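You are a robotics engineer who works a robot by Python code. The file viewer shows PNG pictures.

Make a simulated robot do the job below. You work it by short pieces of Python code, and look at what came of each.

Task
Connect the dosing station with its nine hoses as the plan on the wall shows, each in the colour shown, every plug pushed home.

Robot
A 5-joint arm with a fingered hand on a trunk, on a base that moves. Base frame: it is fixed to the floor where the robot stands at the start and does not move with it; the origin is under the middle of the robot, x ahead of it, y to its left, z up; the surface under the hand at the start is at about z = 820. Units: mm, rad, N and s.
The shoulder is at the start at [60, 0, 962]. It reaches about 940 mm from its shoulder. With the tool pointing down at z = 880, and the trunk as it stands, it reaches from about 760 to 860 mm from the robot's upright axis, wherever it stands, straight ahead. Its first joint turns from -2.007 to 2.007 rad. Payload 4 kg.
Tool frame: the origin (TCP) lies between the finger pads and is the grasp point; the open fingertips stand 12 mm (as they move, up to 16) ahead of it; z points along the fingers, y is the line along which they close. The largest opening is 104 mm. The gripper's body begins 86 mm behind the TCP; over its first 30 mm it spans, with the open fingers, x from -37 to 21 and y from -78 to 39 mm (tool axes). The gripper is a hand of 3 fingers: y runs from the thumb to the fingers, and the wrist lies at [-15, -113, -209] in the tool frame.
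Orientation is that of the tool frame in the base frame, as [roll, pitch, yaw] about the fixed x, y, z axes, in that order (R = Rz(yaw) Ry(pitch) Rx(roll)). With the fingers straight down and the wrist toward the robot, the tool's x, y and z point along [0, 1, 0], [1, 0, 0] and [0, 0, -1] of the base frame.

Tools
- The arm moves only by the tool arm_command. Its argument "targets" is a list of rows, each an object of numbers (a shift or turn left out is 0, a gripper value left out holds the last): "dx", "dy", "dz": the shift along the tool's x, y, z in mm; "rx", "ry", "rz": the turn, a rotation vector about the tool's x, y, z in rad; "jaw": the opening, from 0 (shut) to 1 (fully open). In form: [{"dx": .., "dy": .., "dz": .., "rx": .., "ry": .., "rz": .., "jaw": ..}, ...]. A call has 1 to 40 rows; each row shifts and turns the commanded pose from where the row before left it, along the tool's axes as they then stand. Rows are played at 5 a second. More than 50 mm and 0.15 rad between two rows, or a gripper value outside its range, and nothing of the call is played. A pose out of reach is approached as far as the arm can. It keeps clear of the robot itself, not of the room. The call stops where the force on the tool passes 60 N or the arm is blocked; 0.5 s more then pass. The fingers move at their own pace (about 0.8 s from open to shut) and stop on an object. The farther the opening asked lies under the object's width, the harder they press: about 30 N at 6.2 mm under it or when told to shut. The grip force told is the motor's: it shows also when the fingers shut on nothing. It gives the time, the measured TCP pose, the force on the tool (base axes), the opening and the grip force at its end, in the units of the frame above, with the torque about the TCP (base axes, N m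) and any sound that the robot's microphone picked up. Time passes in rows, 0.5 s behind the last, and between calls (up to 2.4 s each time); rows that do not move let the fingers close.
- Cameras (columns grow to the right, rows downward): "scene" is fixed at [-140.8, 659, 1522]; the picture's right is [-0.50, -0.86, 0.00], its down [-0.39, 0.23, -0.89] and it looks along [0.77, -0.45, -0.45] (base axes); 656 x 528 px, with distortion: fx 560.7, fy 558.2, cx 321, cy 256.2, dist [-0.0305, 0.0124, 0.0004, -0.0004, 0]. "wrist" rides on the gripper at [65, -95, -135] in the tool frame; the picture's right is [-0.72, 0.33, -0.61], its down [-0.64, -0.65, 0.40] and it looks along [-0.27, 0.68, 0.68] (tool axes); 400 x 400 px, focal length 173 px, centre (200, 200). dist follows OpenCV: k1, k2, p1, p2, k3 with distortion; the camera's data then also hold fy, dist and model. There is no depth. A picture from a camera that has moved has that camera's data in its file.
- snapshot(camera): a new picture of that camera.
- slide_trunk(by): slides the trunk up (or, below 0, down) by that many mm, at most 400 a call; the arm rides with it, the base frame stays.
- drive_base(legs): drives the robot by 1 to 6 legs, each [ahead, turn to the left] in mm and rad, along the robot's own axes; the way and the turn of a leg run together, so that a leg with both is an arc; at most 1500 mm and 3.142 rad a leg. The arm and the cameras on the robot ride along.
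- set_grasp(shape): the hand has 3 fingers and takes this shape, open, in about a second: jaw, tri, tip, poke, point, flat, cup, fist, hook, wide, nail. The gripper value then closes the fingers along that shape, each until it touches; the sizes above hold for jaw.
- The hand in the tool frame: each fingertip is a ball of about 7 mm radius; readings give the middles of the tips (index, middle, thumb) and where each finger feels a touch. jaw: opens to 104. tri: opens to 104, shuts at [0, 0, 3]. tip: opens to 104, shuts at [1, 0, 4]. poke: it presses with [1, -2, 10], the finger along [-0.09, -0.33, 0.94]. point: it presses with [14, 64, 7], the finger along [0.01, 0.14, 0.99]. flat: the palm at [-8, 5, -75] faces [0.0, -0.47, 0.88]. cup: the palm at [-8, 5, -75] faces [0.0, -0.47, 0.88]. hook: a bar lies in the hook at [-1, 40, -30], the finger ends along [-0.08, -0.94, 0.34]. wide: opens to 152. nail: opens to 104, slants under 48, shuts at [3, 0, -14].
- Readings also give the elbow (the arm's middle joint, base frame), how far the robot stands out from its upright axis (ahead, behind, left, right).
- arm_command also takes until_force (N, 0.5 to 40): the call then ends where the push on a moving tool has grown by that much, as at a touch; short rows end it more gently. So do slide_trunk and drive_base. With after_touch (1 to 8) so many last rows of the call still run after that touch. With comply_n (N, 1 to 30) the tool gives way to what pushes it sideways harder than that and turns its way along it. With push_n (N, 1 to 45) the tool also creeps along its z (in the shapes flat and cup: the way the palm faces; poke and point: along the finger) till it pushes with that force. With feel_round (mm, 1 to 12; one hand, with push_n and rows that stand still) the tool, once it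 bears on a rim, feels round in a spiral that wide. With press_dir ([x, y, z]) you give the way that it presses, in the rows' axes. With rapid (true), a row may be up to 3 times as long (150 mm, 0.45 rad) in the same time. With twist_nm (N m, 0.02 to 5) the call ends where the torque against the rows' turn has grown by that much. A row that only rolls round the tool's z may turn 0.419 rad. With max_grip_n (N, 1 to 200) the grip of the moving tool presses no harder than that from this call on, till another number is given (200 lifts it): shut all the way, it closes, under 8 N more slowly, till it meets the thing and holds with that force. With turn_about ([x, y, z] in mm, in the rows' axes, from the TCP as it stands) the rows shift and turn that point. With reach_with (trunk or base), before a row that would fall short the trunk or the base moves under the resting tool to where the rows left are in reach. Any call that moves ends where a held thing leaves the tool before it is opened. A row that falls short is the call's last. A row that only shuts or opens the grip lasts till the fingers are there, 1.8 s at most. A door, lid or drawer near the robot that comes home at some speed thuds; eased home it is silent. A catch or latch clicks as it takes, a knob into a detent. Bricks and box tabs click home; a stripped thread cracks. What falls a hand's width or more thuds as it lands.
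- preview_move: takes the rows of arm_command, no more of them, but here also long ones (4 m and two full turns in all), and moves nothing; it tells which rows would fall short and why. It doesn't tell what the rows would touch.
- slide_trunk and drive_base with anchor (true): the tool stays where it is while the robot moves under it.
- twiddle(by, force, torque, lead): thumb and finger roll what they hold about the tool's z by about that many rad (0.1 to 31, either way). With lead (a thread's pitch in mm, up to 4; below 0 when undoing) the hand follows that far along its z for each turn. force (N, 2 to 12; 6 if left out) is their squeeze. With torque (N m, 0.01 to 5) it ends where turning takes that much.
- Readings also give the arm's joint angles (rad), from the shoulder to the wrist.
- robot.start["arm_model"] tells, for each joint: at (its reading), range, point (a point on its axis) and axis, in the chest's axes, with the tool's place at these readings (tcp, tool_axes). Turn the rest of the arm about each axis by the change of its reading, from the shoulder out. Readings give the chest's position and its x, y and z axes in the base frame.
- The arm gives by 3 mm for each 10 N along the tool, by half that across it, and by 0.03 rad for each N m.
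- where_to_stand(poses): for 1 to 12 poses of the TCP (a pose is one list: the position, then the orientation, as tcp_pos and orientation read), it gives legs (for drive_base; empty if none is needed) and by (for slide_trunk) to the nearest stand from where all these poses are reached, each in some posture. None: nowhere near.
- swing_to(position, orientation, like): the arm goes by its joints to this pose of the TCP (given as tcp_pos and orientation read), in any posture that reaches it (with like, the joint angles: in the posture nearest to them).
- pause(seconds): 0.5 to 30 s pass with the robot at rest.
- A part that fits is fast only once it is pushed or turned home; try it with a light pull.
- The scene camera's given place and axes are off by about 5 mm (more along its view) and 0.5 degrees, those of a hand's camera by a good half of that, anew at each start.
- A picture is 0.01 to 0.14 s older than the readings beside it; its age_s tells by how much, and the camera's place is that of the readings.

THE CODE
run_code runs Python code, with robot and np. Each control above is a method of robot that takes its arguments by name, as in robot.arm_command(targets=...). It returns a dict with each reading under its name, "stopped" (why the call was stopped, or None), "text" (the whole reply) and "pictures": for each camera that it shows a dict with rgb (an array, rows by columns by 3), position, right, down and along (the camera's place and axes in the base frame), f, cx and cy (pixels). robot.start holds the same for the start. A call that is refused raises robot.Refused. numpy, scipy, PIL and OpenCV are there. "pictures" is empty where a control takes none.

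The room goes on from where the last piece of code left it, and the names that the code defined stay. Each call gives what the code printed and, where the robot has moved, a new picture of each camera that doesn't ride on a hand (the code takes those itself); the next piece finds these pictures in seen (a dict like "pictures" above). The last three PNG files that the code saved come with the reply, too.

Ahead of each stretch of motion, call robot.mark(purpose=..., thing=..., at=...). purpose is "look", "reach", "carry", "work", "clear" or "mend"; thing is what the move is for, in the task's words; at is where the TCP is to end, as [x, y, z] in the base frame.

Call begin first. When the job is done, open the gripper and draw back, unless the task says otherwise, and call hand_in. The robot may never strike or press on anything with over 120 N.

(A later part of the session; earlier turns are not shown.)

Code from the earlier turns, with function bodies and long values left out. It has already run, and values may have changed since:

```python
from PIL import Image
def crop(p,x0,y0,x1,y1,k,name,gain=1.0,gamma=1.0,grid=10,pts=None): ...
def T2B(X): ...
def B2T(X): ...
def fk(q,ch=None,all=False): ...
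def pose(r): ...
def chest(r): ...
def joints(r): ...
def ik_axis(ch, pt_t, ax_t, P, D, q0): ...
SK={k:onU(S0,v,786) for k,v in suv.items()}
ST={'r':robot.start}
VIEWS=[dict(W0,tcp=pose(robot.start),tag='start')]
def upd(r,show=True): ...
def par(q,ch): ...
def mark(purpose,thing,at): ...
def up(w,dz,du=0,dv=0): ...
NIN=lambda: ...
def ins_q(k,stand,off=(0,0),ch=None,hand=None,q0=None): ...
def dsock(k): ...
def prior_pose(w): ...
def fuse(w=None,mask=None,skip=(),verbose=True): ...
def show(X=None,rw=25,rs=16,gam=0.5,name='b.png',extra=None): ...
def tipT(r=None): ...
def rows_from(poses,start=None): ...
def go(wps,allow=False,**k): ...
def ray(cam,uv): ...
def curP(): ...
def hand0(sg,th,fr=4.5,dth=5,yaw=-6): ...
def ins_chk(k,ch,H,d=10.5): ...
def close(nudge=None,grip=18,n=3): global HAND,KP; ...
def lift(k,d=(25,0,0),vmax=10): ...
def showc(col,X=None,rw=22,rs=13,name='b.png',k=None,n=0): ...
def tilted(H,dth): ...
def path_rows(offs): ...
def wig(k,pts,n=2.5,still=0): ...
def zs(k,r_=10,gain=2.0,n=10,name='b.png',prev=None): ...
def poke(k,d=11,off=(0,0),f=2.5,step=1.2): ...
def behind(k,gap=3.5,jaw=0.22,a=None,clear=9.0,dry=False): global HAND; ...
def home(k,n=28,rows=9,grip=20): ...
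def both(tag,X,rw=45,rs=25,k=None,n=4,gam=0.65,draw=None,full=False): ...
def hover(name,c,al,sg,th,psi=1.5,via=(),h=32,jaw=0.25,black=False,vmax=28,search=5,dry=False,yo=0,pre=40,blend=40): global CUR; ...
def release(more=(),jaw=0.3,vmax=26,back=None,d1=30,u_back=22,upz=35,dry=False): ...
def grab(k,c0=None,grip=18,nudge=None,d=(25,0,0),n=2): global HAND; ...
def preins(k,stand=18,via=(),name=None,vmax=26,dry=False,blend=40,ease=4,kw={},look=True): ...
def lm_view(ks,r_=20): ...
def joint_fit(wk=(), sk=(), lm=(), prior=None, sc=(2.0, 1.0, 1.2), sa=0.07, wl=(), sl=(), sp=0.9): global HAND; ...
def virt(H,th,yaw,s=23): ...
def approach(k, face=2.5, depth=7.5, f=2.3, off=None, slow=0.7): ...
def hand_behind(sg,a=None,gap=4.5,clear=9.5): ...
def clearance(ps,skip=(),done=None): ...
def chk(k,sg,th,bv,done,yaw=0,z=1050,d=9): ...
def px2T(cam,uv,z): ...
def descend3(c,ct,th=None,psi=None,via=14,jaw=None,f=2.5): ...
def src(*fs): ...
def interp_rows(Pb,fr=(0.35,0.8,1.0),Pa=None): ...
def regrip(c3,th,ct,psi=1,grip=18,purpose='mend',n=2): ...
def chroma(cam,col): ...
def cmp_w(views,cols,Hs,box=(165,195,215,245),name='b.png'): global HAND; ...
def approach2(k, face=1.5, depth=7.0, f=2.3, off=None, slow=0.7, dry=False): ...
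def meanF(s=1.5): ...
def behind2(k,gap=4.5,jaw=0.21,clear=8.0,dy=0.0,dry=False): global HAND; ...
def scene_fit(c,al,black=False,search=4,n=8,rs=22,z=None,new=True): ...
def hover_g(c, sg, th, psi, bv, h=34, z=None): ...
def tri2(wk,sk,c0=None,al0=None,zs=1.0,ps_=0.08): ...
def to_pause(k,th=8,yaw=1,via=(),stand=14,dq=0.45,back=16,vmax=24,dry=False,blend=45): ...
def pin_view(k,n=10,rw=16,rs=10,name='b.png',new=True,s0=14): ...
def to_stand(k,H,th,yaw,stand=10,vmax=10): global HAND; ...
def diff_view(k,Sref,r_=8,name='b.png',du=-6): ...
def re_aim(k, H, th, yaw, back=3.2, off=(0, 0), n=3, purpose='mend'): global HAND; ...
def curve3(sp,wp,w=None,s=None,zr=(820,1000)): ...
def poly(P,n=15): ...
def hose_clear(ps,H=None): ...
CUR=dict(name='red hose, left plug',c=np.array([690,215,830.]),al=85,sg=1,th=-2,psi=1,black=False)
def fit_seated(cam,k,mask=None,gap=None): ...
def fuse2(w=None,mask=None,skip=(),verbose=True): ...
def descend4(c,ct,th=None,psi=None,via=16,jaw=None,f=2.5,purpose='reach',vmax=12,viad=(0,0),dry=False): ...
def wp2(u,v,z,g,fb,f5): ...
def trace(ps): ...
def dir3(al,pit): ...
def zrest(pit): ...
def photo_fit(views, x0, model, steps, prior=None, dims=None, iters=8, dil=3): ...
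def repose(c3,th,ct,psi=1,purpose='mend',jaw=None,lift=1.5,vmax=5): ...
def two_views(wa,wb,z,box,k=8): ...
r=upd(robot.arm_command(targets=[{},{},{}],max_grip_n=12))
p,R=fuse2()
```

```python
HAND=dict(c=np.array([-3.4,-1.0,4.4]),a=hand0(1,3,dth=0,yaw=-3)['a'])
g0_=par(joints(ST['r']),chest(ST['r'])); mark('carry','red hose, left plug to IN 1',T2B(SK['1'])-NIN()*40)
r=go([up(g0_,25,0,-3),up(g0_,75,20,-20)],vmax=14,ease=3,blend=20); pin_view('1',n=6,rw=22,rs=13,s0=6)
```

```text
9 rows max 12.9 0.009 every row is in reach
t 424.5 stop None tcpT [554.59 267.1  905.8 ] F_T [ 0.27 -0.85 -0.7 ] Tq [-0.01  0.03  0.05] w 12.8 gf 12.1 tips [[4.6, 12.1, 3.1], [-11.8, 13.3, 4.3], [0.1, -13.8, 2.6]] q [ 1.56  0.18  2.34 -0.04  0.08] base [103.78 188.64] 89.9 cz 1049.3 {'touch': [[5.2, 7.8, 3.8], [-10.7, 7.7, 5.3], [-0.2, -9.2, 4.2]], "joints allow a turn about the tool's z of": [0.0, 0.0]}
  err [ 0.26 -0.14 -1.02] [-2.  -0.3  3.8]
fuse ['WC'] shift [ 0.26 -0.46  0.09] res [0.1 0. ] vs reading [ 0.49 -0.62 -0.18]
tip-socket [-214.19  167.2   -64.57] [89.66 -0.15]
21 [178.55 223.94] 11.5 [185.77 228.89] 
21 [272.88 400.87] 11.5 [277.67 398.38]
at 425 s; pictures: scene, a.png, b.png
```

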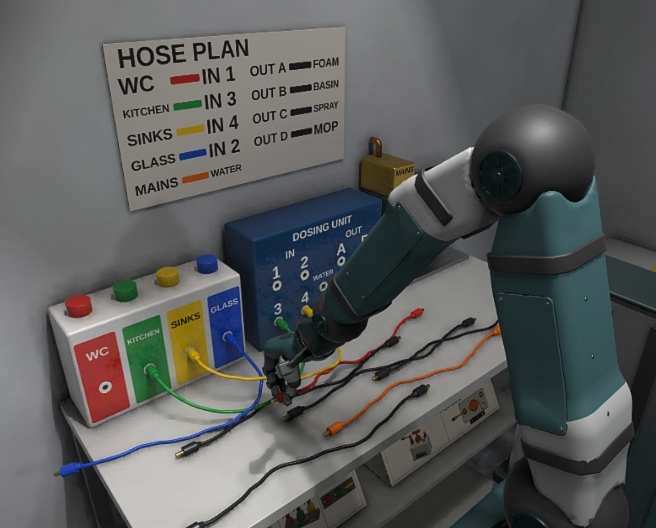

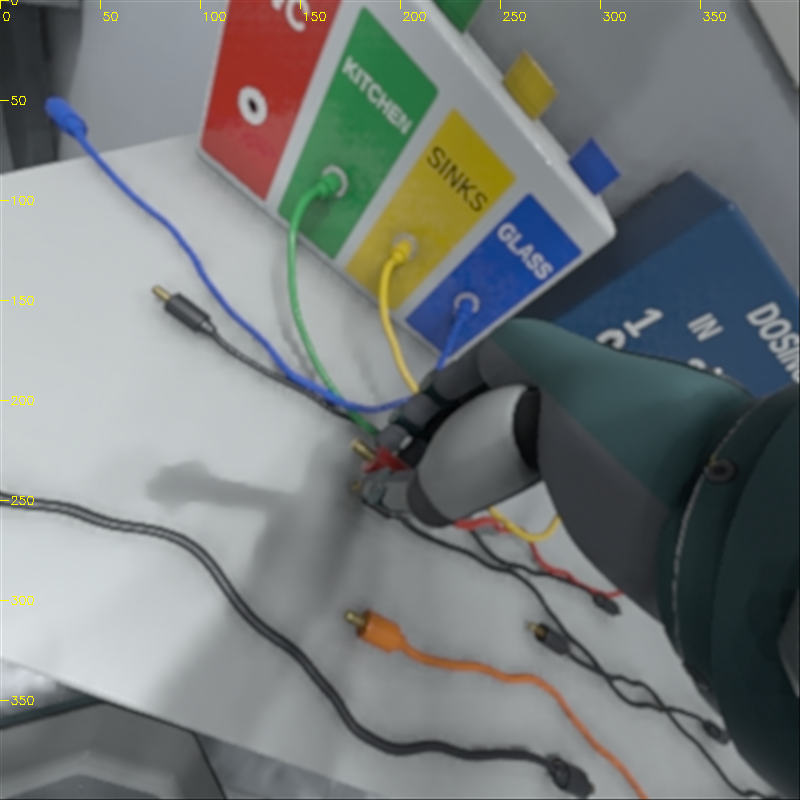

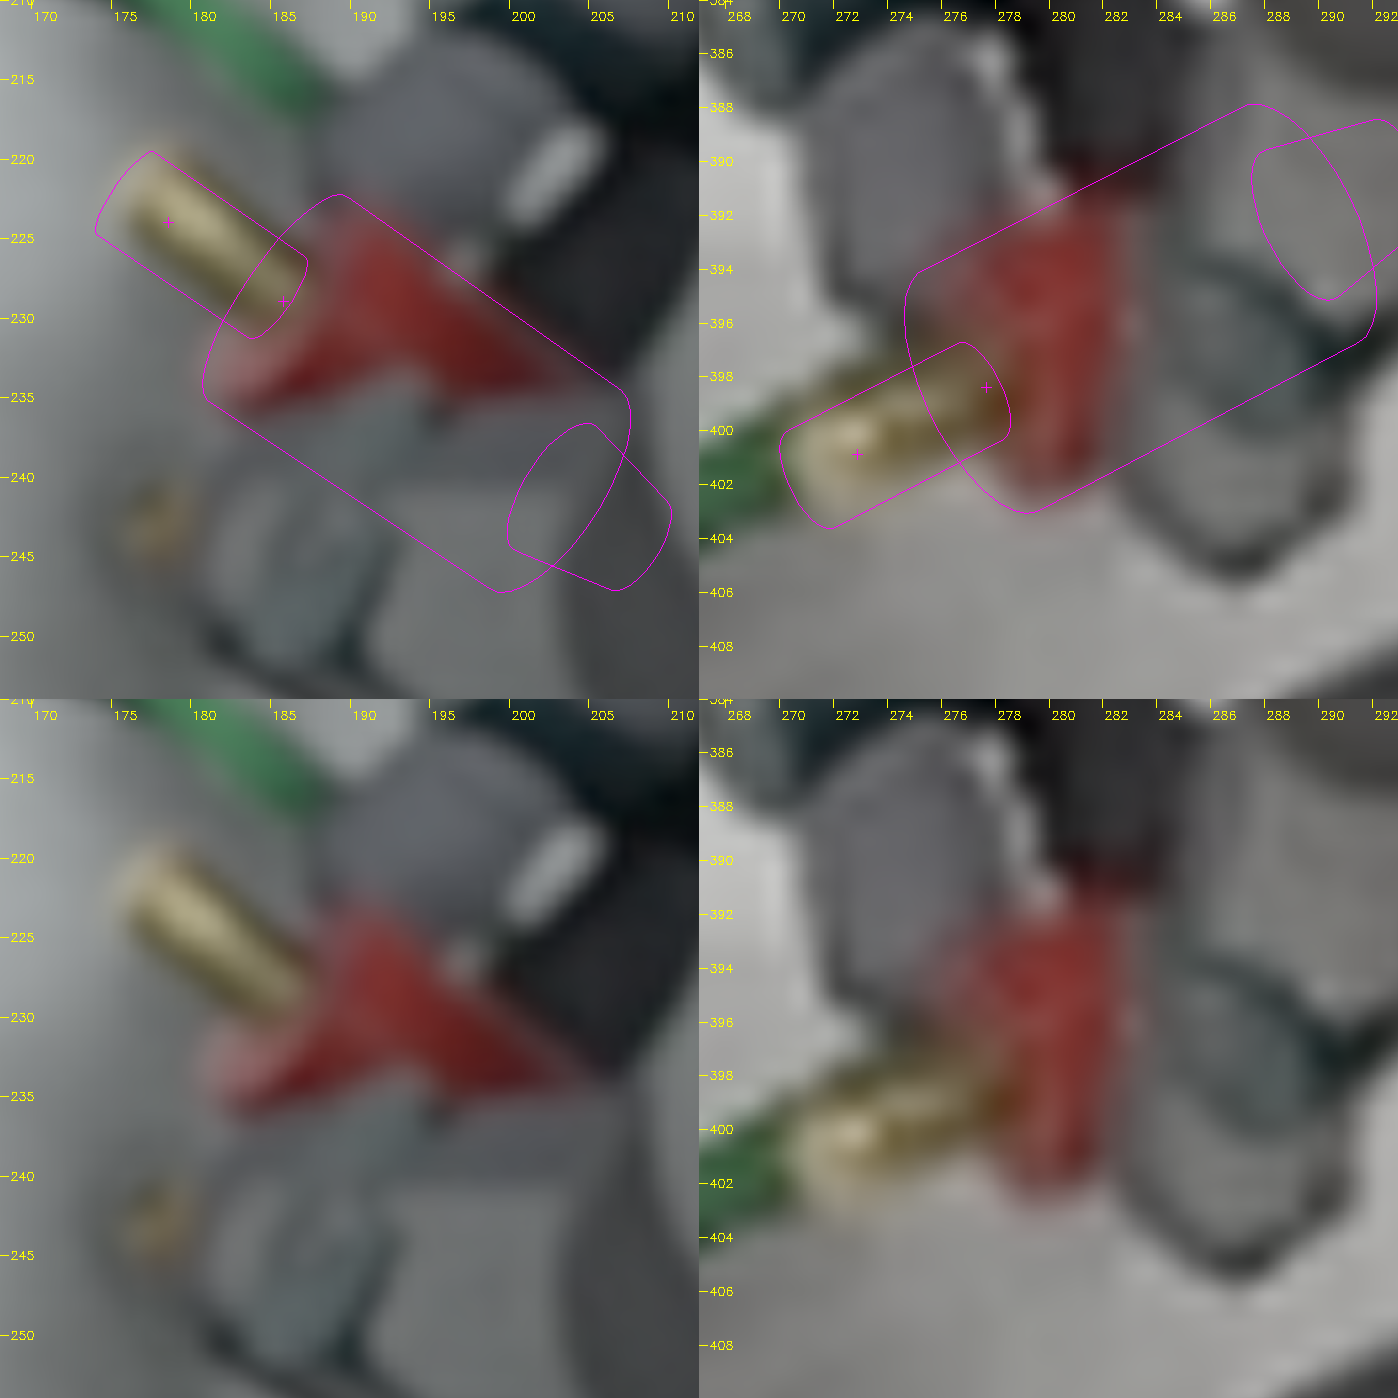

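```python
o1=crop(ST['W'],215,235,325,320,8.0,None,gamma=0.6,grid=10); o2=crop(ST['S'],280,300,430,410,6.2,None,gamma=0.7,grid=10); Image.fromarray(np.hstack([o1[:679],o2[:679]])).save('b.png')
```

```text
at 425 s; pictures: b.png
```

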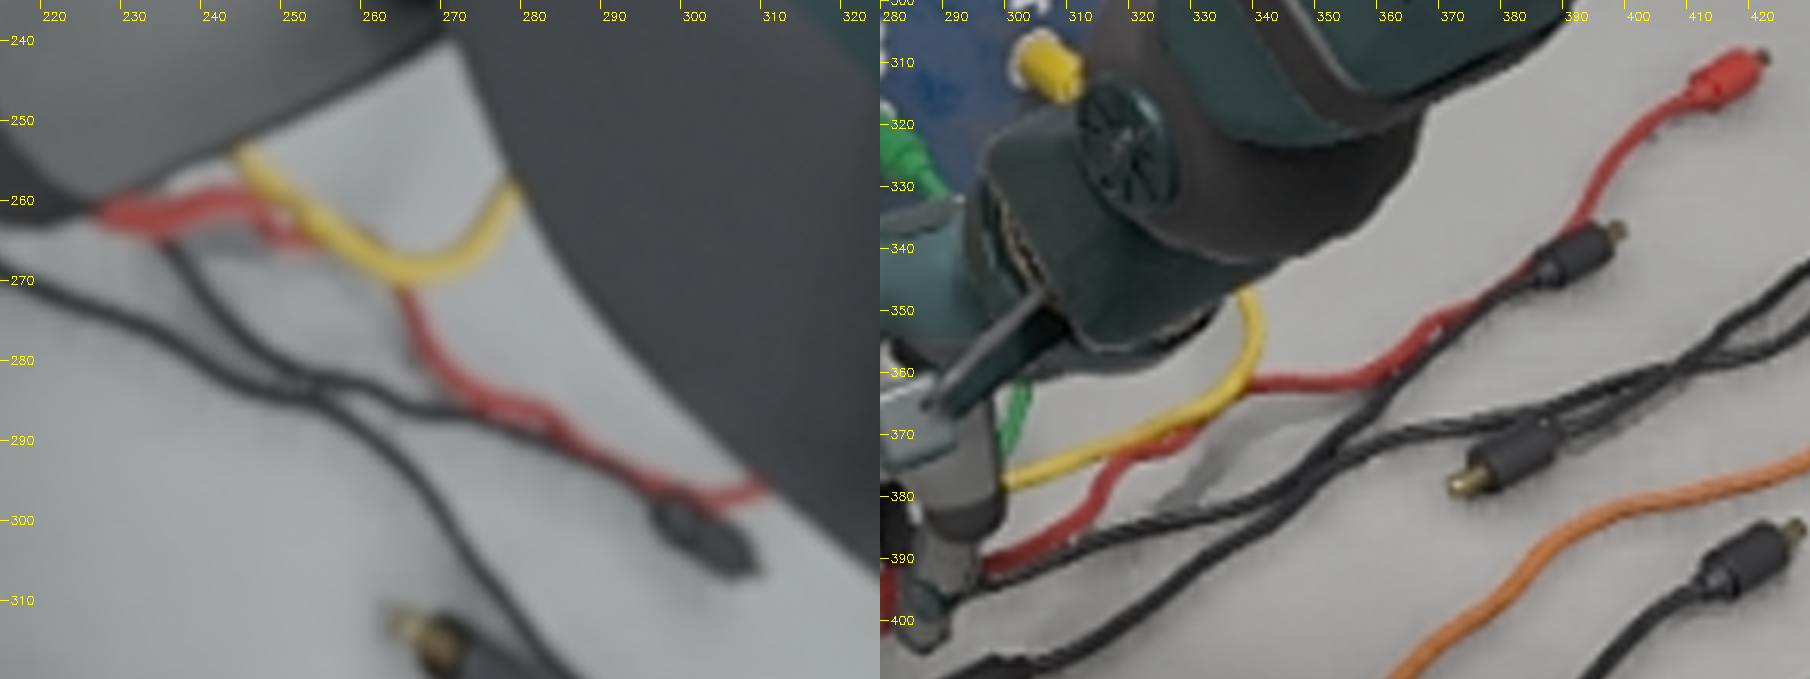

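```python
via_=[lambda g:wp2(548,258,985,g,0.05,0.05),lambda g:wp2(640,170,995,g,0.55,0.5)]
r=to_pause('1',th=8,yaw=-2,via=via_,vmax=22,dq=0.42,back=14)
```

```text
18 clear {'dos': (10.5, 6)} in {'dos': (-2.8, 11)}
18 rows max 20.6 0.118 every row is in reach
t 428.4 stop None tcpT [717.32 118.15 966.1 ] F_T [ 0.8   0.58 -0.2 ] Tq [-0.   -0.02 -0.01] w 9.6 gf 12.3 tips [[6.0, 13.0, 4.4], [-11.8, 13.3, 4.3], [-0.2, -12.9, 2.2]] q [1.84 0.76 1.11 1.18 1.01] base [103.78 188.64] 89.9 cz 1049.3 {'touch': [[6.3, 8.3, 5.4], [-10.7, 7.7, 4.8], [-0.4, -7.9, 3.9]], "joints allow a turn about the tool's z of": [0.0, 0.0]}
  err [ 0.2  -1.36 -0.85] [ 1.  -1.9 -4.5]
fuse [] shift [0. 0. 0.] res [] vs reading [-0.37  0.16 -0.35]
tip-socket [-31.13   7.69  -1.41] [21.03  3.81]
21 [178.55 223.94] 11.5 [185.77 228.89] 
21 [284.71 293.82] 11.5 [288.82 295.31]
at 428 s; pictures: scene, a.png, b.png
```

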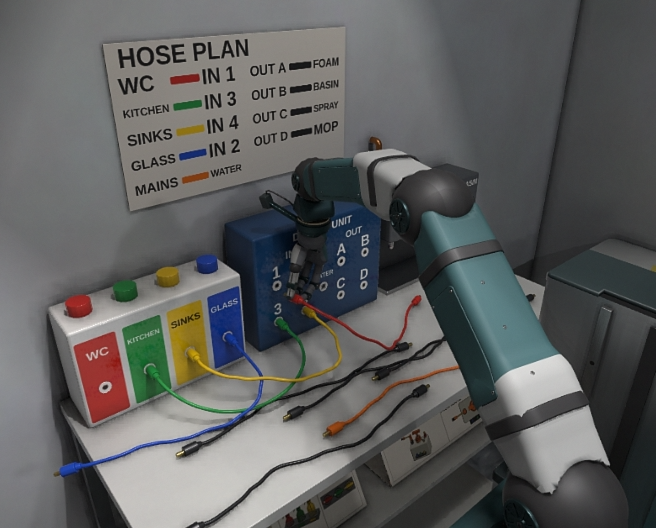

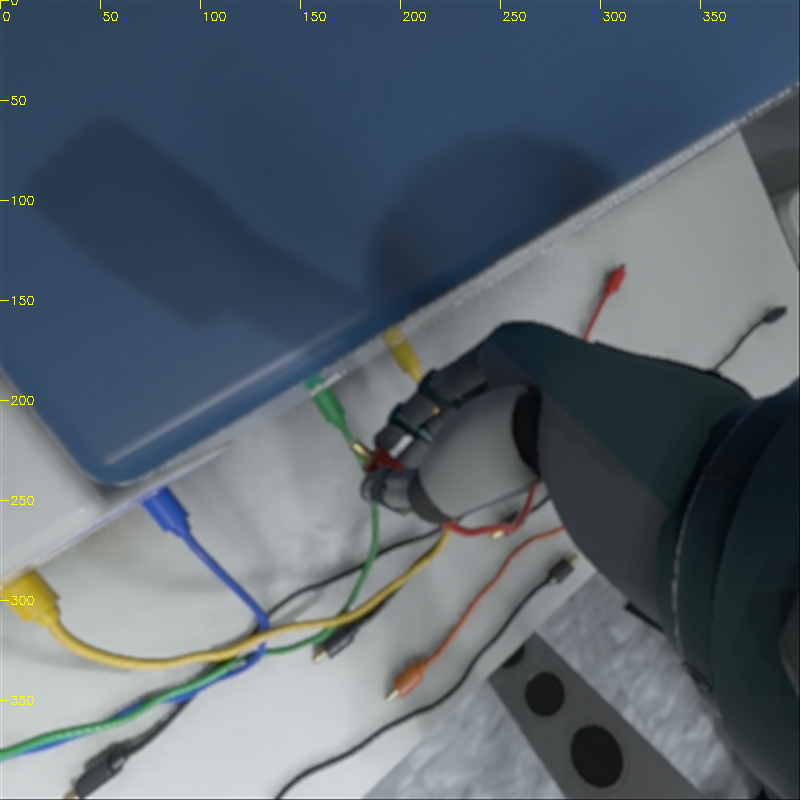

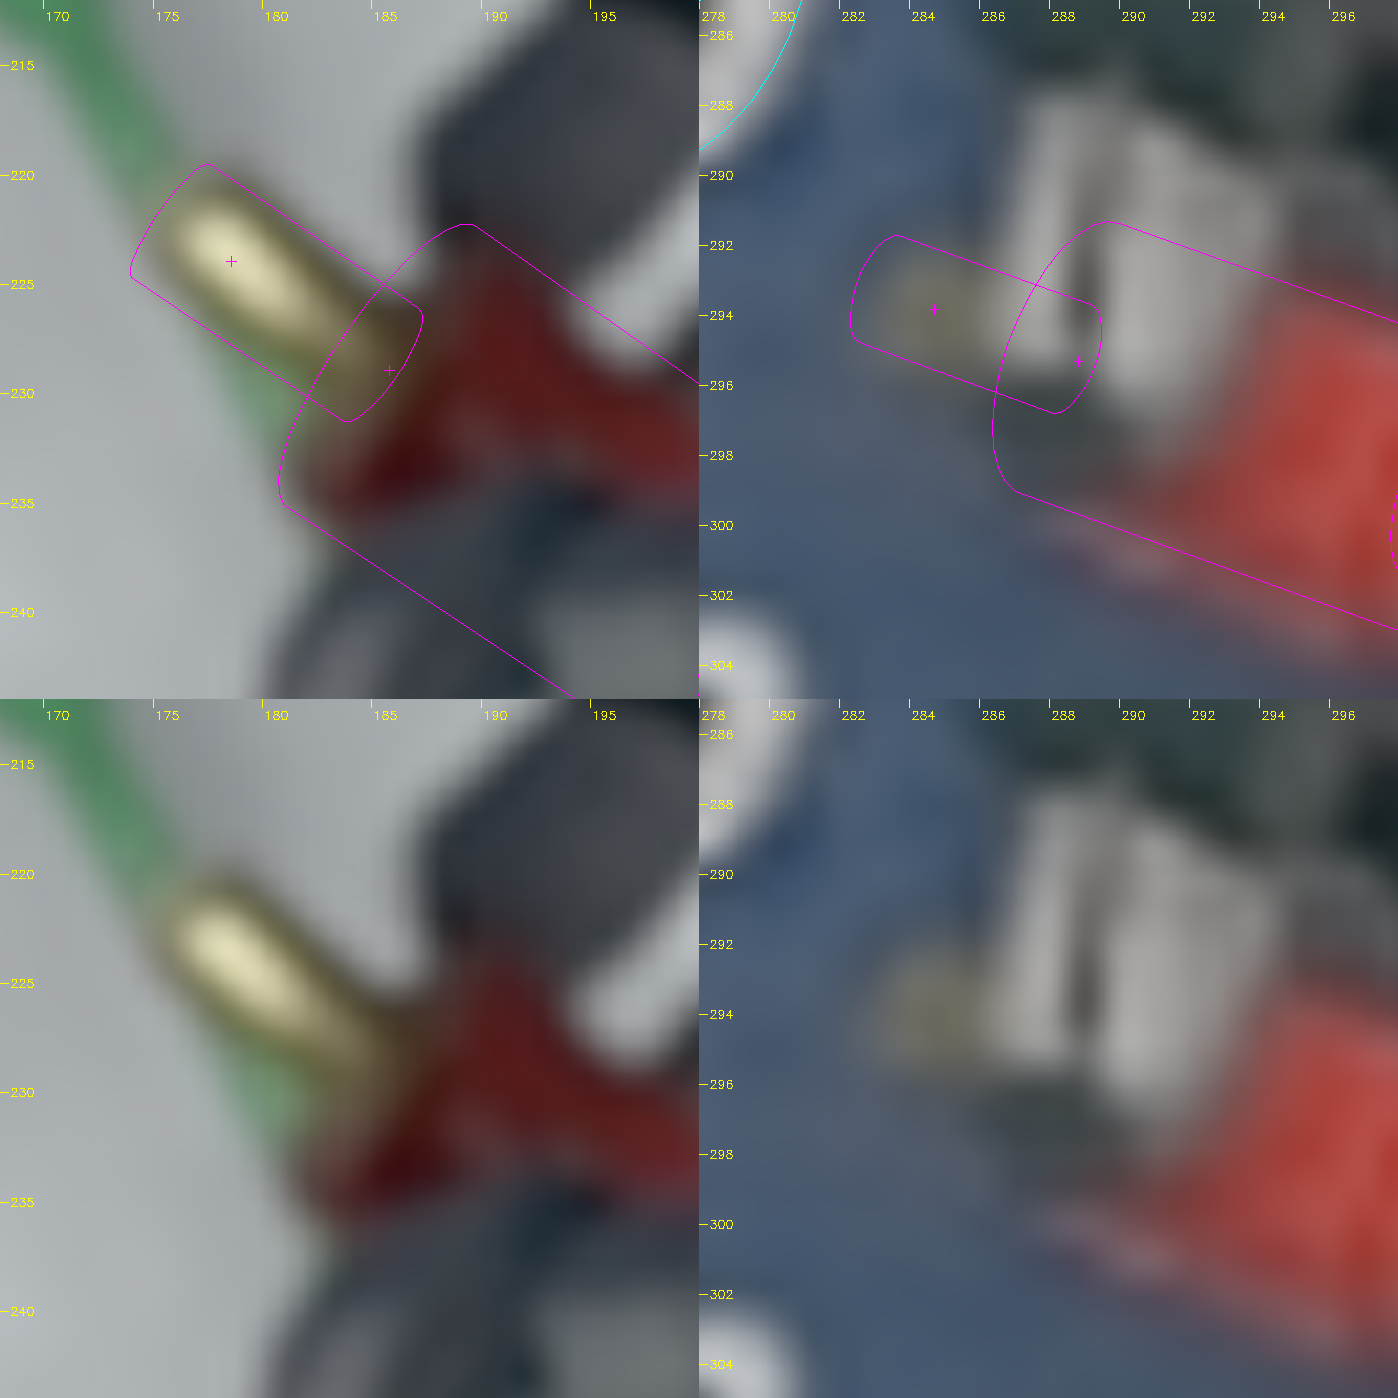

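```python
lm_view(['3','4','GLASS'],r_=16)
H0=dict(c=np.array([-3.4,-0.6,5.0]),a=hand0(1,1.5,dth=0,yaw=-1)['a']); HAND=H0
for th,yw in ((6,0),(7,0),(7,1.5),(8,0),(8,1.5),(9,0)):
    Hv=virt(H0,th,yw); print(th,yw,[clearance([fk(ins_q('1',st,hand=Hv),chest(ST['r']))]) for st in (-6,-9)])
```

```text
6 0 [{'dos': (-0.3, 11)}, {'dos': (-3.3, 11)}]
7 0 [{'dos': (0.9, 11)}, {'dos': (-2.1, 11)}]
7 1.5 [{'dos': (0.0, 4)}, {'dos': (-3.0, 4)}]
8 0 [{'dos': (1.7, 4)}, {'dos': (-1.3, 4)}]
8 1.5 [{'dos': (0.7, 4)}, {'dos': (-2.3, 4)}]
9 0 [{'dos': (2.3, 4)}, {'dos': (-0.7, 4)}]
at 428 s; pictures: c.png
```

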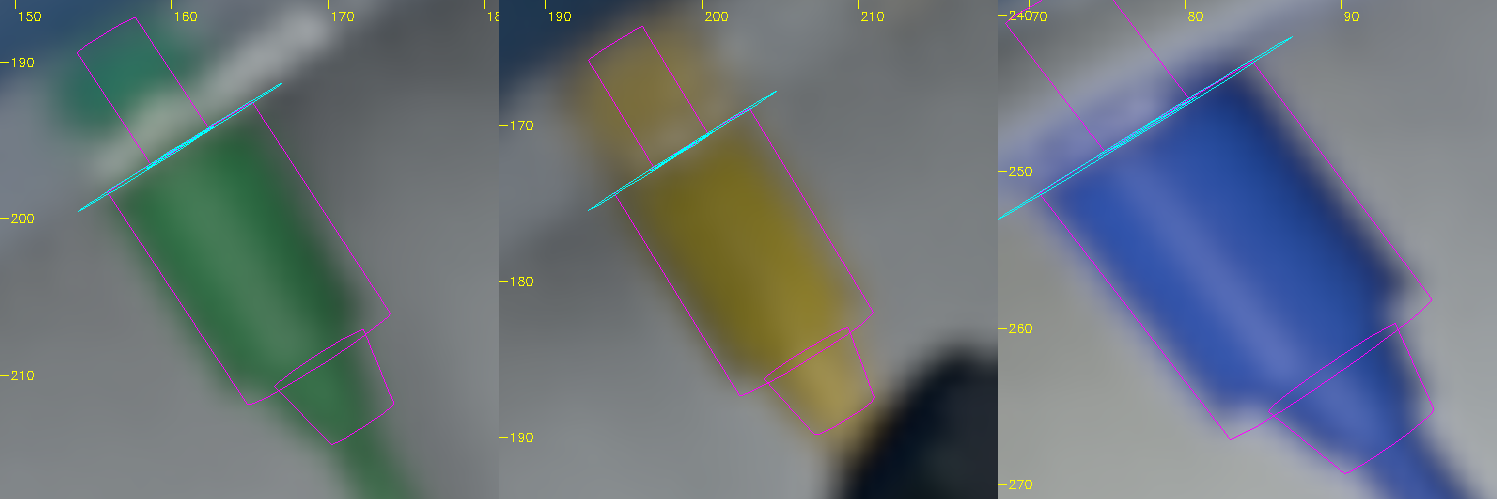

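```python
joint_fit(wk=[(21,(178.3,223.2),0.35),(11.5,(185.5,228.7),0.5)],sk=[(21,(284.9,294.2),0.3)],sl=[(0,(293.6,297.8),0.5)],
  lm=[('3',-10.7,(167.9,208.6),0.5),('4',-10.7,(205.6,184.0),0.5),('GLASS',-10.7,(88.0,261.3),0.6)],prior=H0,sc=(1.0,0.7,0.9),sa=(0.05,0.06))
HI=dict(HAND); SH=curP()[0]-prior_pose(ST['W'])[0]; show(rw=18,rs=13,gam=0.55,name='a.png'); im0=np.array(Image.open('a.png'))[:799,799:]
r=to_stand('1',HI,6.5,-0.5,stand=8); show(rw=18,rs=13,gam=0.55,extra=dsock('1'),name='c.png'); im1=np.array(Image.open('c.png'))[:799,799:]; Image.fromarray(np.hstack([im0,im1])).save('c.png')
diff_view('1',[w_ for w_ in VIEWS if w_.get('tag')=='pre red L'][0]['scene'],name='b.png')
```

```text
shift [-0.36 -0.6  -0.03] c [-3.14 -0.71  5.54] theta 2.0 yaw -1.1 res [ 1.1 -0.8  0.3 -0.1  0.1  0.7  0.1  0.3 -0.4 -0.4  0.5 -0.   0.6] tip sd [0.46 0.46 0.7 ]
tip-socket [-30.95   6.68  -2.64] [18.94  3.55]
{'dos': (10.7, 6)}
6 rows max 4.7 0.089 every row is in reach
t 430.1 stop None tcpT [737.9  121.64 969.1 ] F_T [ 0.15 -0.33  0.4 ] Tq [-0.01  0.01  0.04] w 9.3 gf 11.8 tips [[6.0, 13.0, 4.4], [-11.8, 13.3, 4.3], [-0.2, -12.9, 2.2]] q [1.82 0.79 1.06 1.21 1.4 ] base [103.78 188.64] 89.9 cz 1049.3 {'touch': [[6.3, 8.2, 4.7], [-11.3, 7.8, 4.9], [0.4, -8.1, 3.6]], "joints allow a turn about the tool's z of": [0.0, 0.0]}
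  err [1.03 2.47 0.84] [0.4 1.6 0. ]
fuse [] shift [0. 0. 0.] res [] vs reading [-0.62 -0.54 -0.31]
tip-socket [-7.61  1.91  0.72] [-2.37  3.93]
21 [178.32 223.3 ] 11.5 [185.32 228.51] 
21 [279.32 287.72] 11.5 [281.98 289.91]
at 430 s; pictures: scene, a.png, c.png, b.png
```

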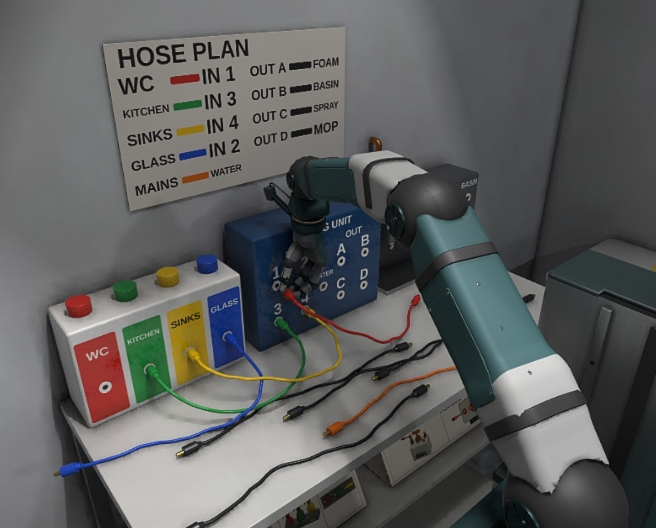

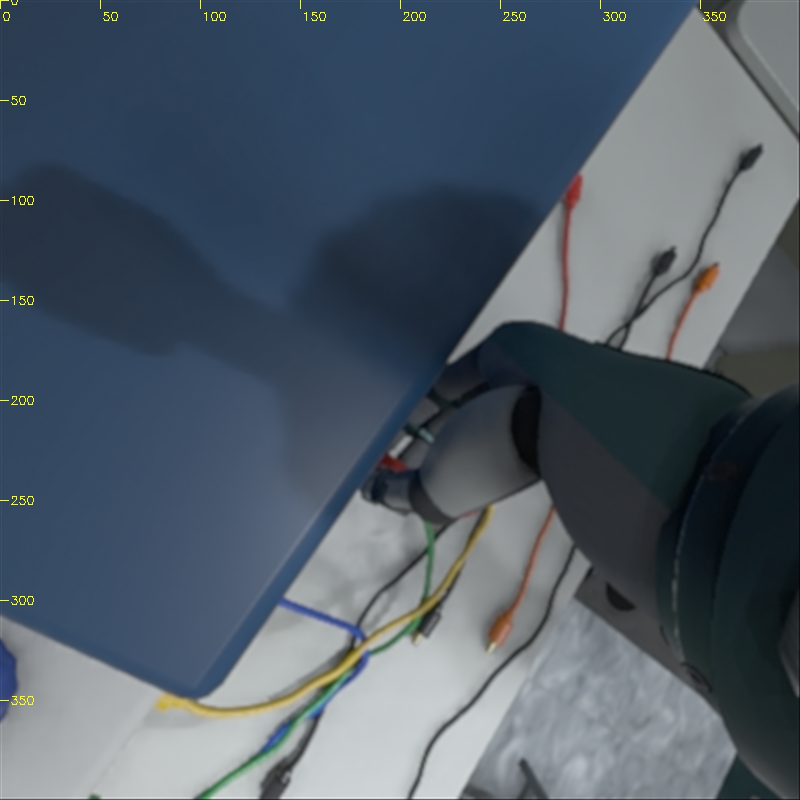

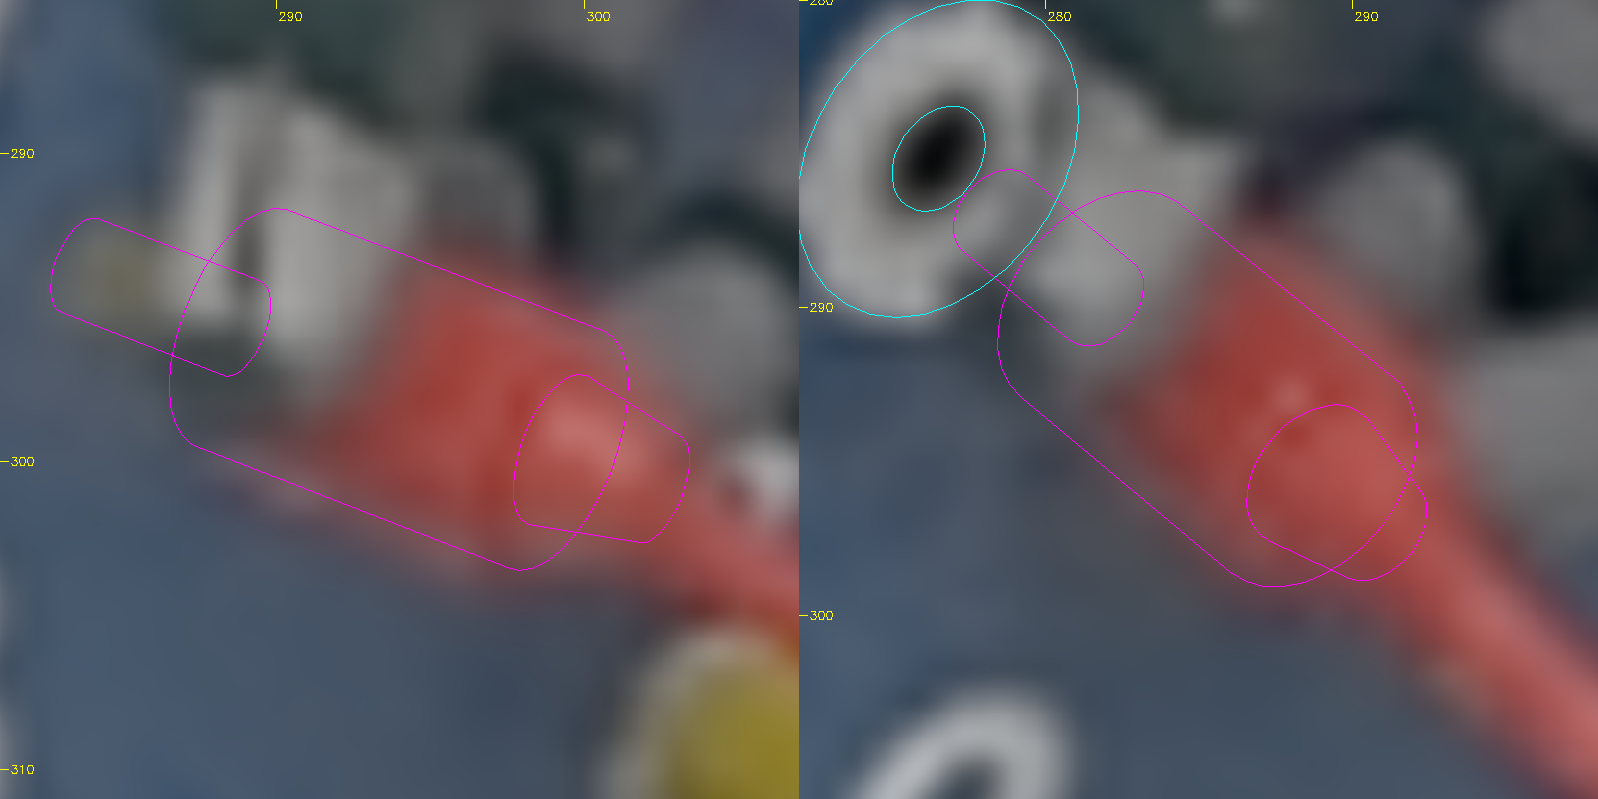

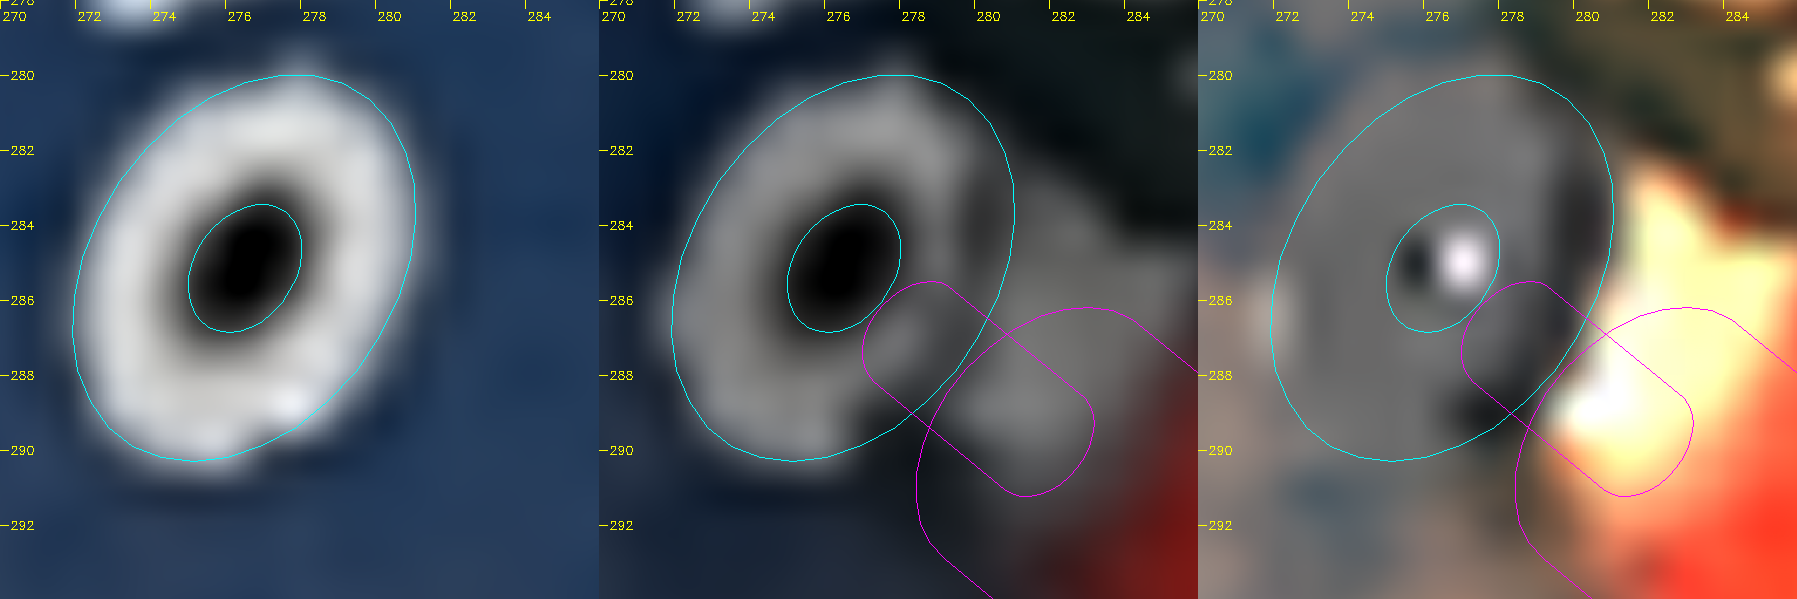

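```python
HAND=virt(HI,6.5,-0.5); t=approach2('1',face=3.0,depth=7.5,off=(0.55,0.0),f=2.6)
both('in 1',T2B(SK['1']),n=6); fuse(); print(tipT()[0]-SK['1']); HV=dict(HAND); HAND=dict(HI); show(rw=18,rs=13,gam=0.55,extra=dsock('1'),name='c.png'); im2=np.array(Image.open('c.png'))[:799,799:]; Image.fromarray(np.hstack([im1,im2])).save('c.png'); HAND=HV
```

```text
side corr [-1.48 -0.52] turn [-0.24 -0.05]
12 rows, slow from 4 {'dos': (-1.3, 11)}
t 432.8 stop None tcpT [751.01 118.1  967.4 ] F_T [-3.13  0.69  0.4 ] Tq [ 0.   -0.06  0.  ] w 9.5 gf 11.9 tips [[6.2, 12.1, 3.9], [-11.8, 13.3, 4.3], [-0.7, -14.1, 3.3]] q [1.82 0.84 0.96 1.25 1.4 ] base [103.78 188.64] 89.9 cz 1049.3 {'touch': [[6.4, 6.7, 4.6], [-11.4, 8.3, 5.2], [-1.4, -8.0, 3.6]], "joints allow a turn about the tool's z of": [0.349, 0.0]}
tip-socket [ 6.13 -0.98 -0.89]
fuse [] shift [0. 0. 0.] res [] vs reading [ 0.03  0.49 -0.45]
[ 6.15 -0.47 -1.3 ]
at 433 s; pictures: scene, b.png, c.png
```

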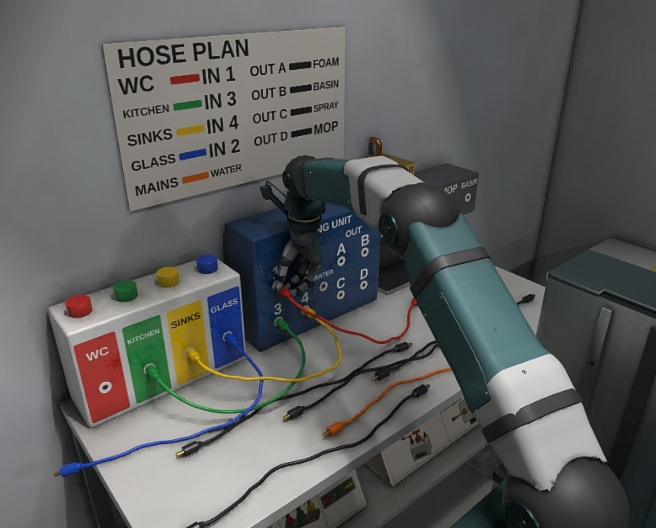

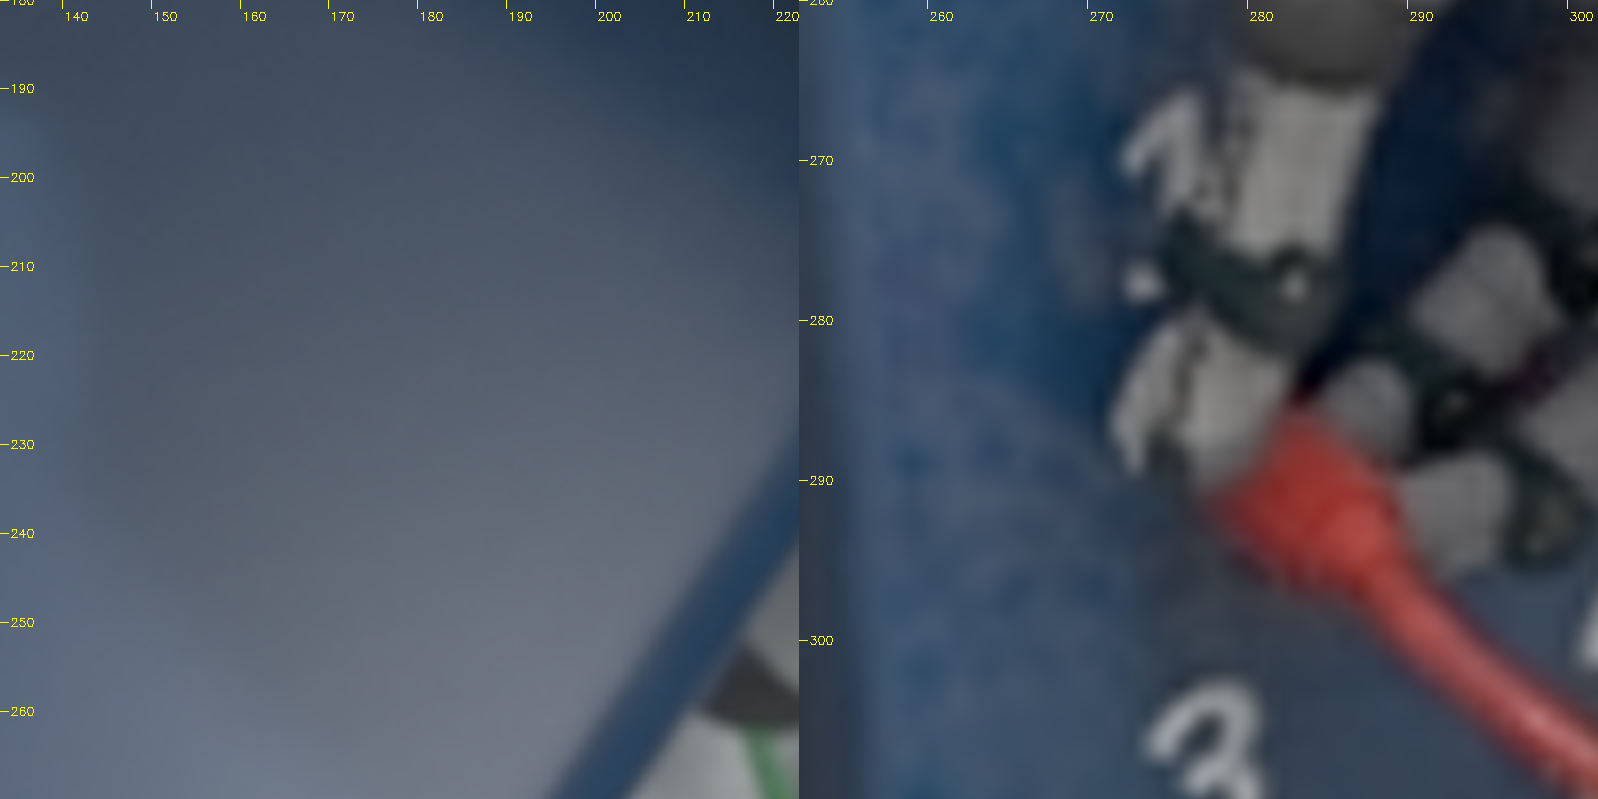

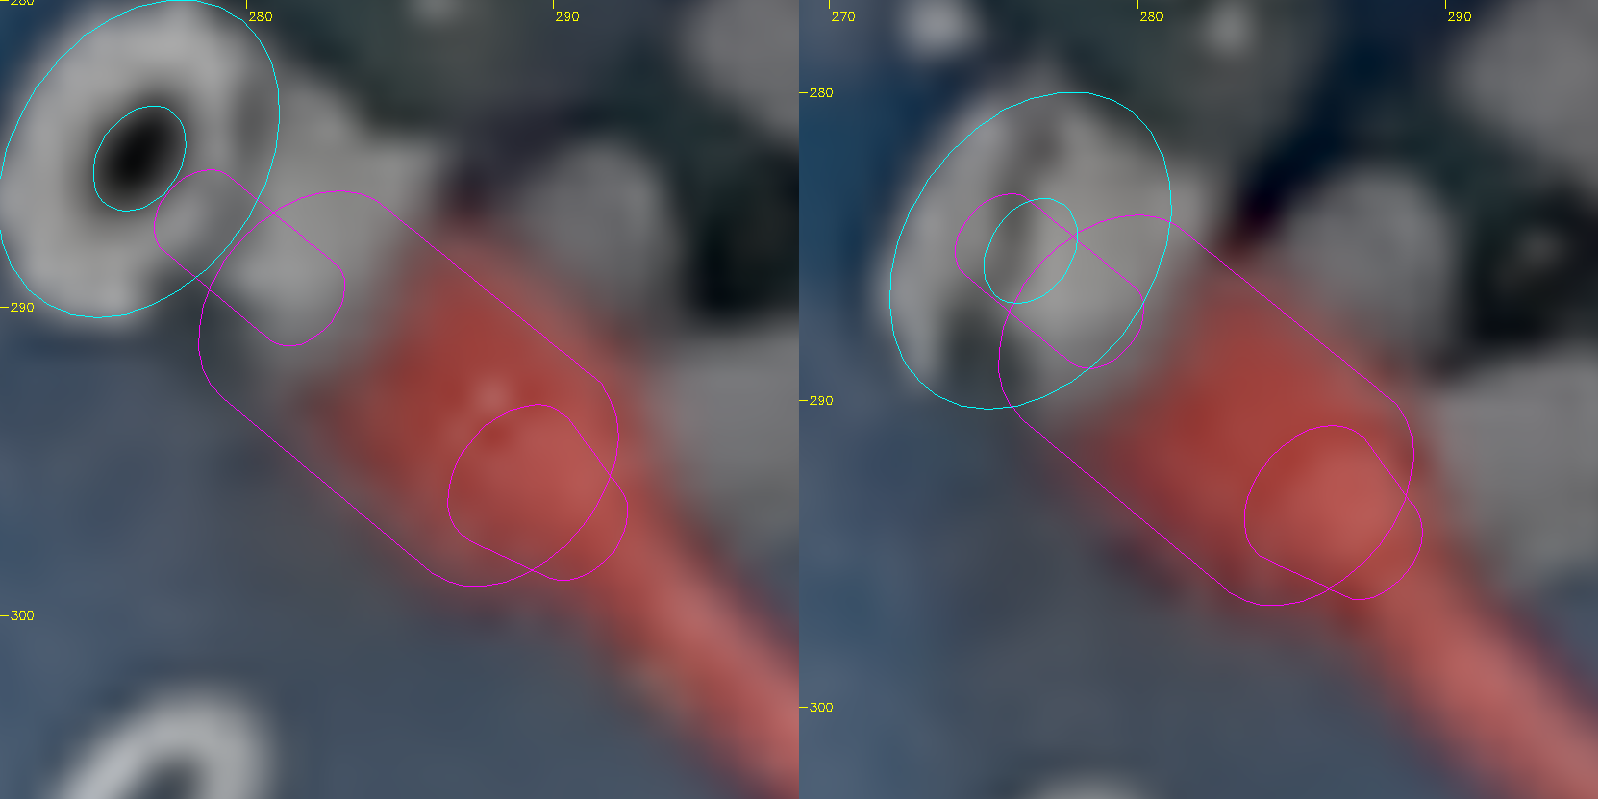

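```python
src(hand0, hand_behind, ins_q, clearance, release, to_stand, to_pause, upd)
print(tipT(), tipT()[0]-SK['1'], B2T(ST['r']['force']))
```

```text
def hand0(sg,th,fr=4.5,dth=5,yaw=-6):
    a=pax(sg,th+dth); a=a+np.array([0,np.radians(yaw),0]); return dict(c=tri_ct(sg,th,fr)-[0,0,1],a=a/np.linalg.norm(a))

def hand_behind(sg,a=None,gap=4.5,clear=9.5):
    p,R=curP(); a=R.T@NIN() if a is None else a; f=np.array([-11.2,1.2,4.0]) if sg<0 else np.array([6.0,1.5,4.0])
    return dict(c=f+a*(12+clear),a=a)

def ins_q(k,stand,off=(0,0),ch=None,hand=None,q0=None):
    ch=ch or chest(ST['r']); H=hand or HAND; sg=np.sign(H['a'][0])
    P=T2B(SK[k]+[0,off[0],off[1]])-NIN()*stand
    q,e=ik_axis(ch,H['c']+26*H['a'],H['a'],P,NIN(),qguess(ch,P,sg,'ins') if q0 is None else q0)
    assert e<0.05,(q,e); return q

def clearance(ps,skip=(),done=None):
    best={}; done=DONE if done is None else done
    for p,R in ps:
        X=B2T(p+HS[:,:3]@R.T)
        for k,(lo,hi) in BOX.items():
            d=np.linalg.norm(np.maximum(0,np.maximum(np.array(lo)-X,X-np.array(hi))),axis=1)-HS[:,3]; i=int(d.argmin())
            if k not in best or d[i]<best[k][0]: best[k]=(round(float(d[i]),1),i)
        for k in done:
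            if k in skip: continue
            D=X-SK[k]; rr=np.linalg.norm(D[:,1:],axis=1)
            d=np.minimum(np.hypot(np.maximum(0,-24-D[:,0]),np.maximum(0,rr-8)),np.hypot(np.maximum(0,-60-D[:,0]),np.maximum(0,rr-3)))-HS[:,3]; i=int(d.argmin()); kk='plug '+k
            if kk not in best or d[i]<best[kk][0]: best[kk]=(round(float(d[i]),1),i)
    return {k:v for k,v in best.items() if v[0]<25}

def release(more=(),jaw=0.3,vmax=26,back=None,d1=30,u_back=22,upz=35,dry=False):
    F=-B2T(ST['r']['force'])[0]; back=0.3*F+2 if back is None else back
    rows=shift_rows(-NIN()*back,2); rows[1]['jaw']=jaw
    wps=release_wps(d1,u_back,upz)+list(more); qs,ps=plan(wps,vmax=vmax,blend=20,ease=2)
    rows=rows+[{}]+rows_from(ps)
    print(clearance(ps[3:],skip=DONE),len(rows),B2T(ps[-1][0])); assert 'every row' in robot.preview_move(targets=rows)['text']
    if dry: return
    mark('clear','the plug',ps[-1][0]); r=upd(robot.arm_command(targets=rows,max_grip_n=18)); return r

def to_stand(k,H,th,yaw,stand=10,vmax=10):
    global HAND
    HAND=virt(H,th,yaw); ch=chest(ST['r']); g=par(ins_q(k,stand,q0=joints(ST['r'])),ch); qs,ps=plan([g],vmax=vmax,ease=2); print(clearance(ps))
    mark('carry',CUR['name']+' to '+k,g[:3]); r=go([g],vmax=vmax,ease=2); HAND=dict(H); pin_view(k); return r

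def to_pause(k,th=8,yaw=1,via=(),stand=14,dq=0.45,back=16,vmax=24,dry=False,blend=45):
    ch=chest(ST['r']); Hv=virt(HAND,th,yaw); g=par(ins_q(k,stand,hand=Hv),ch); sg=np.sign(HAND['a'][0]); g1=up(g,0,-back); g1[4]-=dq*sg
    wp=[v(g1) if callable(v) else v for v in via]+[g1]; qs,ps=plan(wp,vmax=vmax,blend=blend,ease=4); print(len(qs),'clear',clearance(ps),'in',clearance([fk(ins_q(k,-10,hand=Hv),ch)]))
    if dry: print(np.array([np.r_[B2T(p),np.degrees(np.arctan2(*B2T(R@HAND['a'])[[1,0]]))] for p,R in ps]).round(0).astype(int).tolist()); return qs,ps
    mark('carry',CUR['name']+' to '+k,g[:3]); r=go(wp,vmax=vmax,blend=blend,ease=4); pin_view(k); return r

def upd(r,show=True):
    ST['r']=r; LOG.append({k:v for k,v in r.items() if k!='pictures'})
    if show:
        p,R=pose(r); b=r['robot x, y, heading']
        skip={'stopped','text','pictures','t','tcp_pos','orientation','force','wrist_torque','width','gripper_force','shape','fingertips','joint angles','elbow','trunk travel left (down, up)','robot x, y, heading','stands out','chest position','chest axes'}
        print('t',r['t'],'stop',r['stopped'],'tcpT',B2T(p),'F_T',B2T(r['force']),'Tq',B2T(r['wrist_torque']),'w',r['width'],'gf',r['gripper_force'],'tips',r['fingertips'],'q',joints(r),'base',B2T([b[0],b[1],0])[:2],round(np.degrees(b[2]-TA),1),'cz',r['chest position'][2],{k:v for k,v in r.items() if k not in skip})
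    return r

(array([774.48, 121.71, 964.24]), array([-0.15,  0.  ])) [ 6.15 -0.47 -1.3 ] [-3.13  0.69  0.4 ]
at 433 s; pictures: none, as the robot has not moved
```

```python
def push_lean(k,H,th,yaw,d=4.0,off=(0,0),f=5,step=0.7,dry=False):
    global HAND
    Hv=virt(H,th,yaw); p,R=curP(); pt=Hv['c']+23*Hv['a']
    ch=chest(ST['r']); q=joints(ST['r']); pf,Rf=fk(q,ch); P=pf+Rf@pt; D=Rf@Hv['a']; dD=NIN()-R@Hv['a']; ps=[]; n=int(np.ceil(d/step))
    for i in range(n):
        fr=min(1,(i+1)/max(1,n-2)); Di=D+dD*fr; Di/=np.linalg.norm(Di)
        q,e=ik_axis(ch,pt,Hv['a'],P+T2B([0,off[0]*fr,off[1]*fr])+NIN()*d*(i+1)/n,Di,q); assert e<0.05; ps.append(fk(q,ch))
    print([clearance([x]) for x in ps[::2]])
    if dry: return
    mark('work','push the plug into '+k,ps[-1][0])
    r=upd(robot.arm_command(targets=rows_from(ps,start=(pf,Rf)),until_force=f)); HAND=Hv; t=tipT()[0]-SK[k]; print('tip-socket',t,tipT()[1]); return t
push_lean('1',HI,10,-0.5,d=4,off=(0.5,0.5),f=5,dry=True)
push_lean('1',HI,10,-0.5,d=4,off=(0.5,0.5),f=5)
```

```text
[{'dos': (-0.4, 11)}, {'dos': (-0.3, 0)}, {'dos': (-1.7, 0)}]
[{'dos': (-0.4, 11)}, {'dos': (-0.3, 0)}, {'dos': (-1.7, 0)}]
t 434.7 stop stopped in row 6: the force on the tool changed by as much as was asked; the commanded pose now lies on the row's line, as far along as the tool got tcpT [751.7 119.3 968.6] F_T [-3.45 -0.07 -0.5 ] Tq [0.   0.01 0.05] w 11.4 gf 12.5 tips [[5.4, 12.1, 4.5], [-11.8, 13.3, 4.3], [-0.7, -14.1, 3.3]] q [1.82 0.8  1.05 1.16 1.44] base [103.78 188.64] 89.9 cz 1049.3 {'touch': [[5.5, 8.1, 4.2], [-11.9, 8.1, 5.5], [-0.9, -9.3, 4.1]], "joints allow a turn about the tool's z of": [0.349, 0.0], 'stopped in row 6': "the force on the tool changed by as much as was asked; the commanded pose now lies on the row's line,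 as far along as the tool got"}
tip-socket [ 7.03 -0.6   1.29] [-0.41 -0.15]
at 435 s; pictures: scene
```

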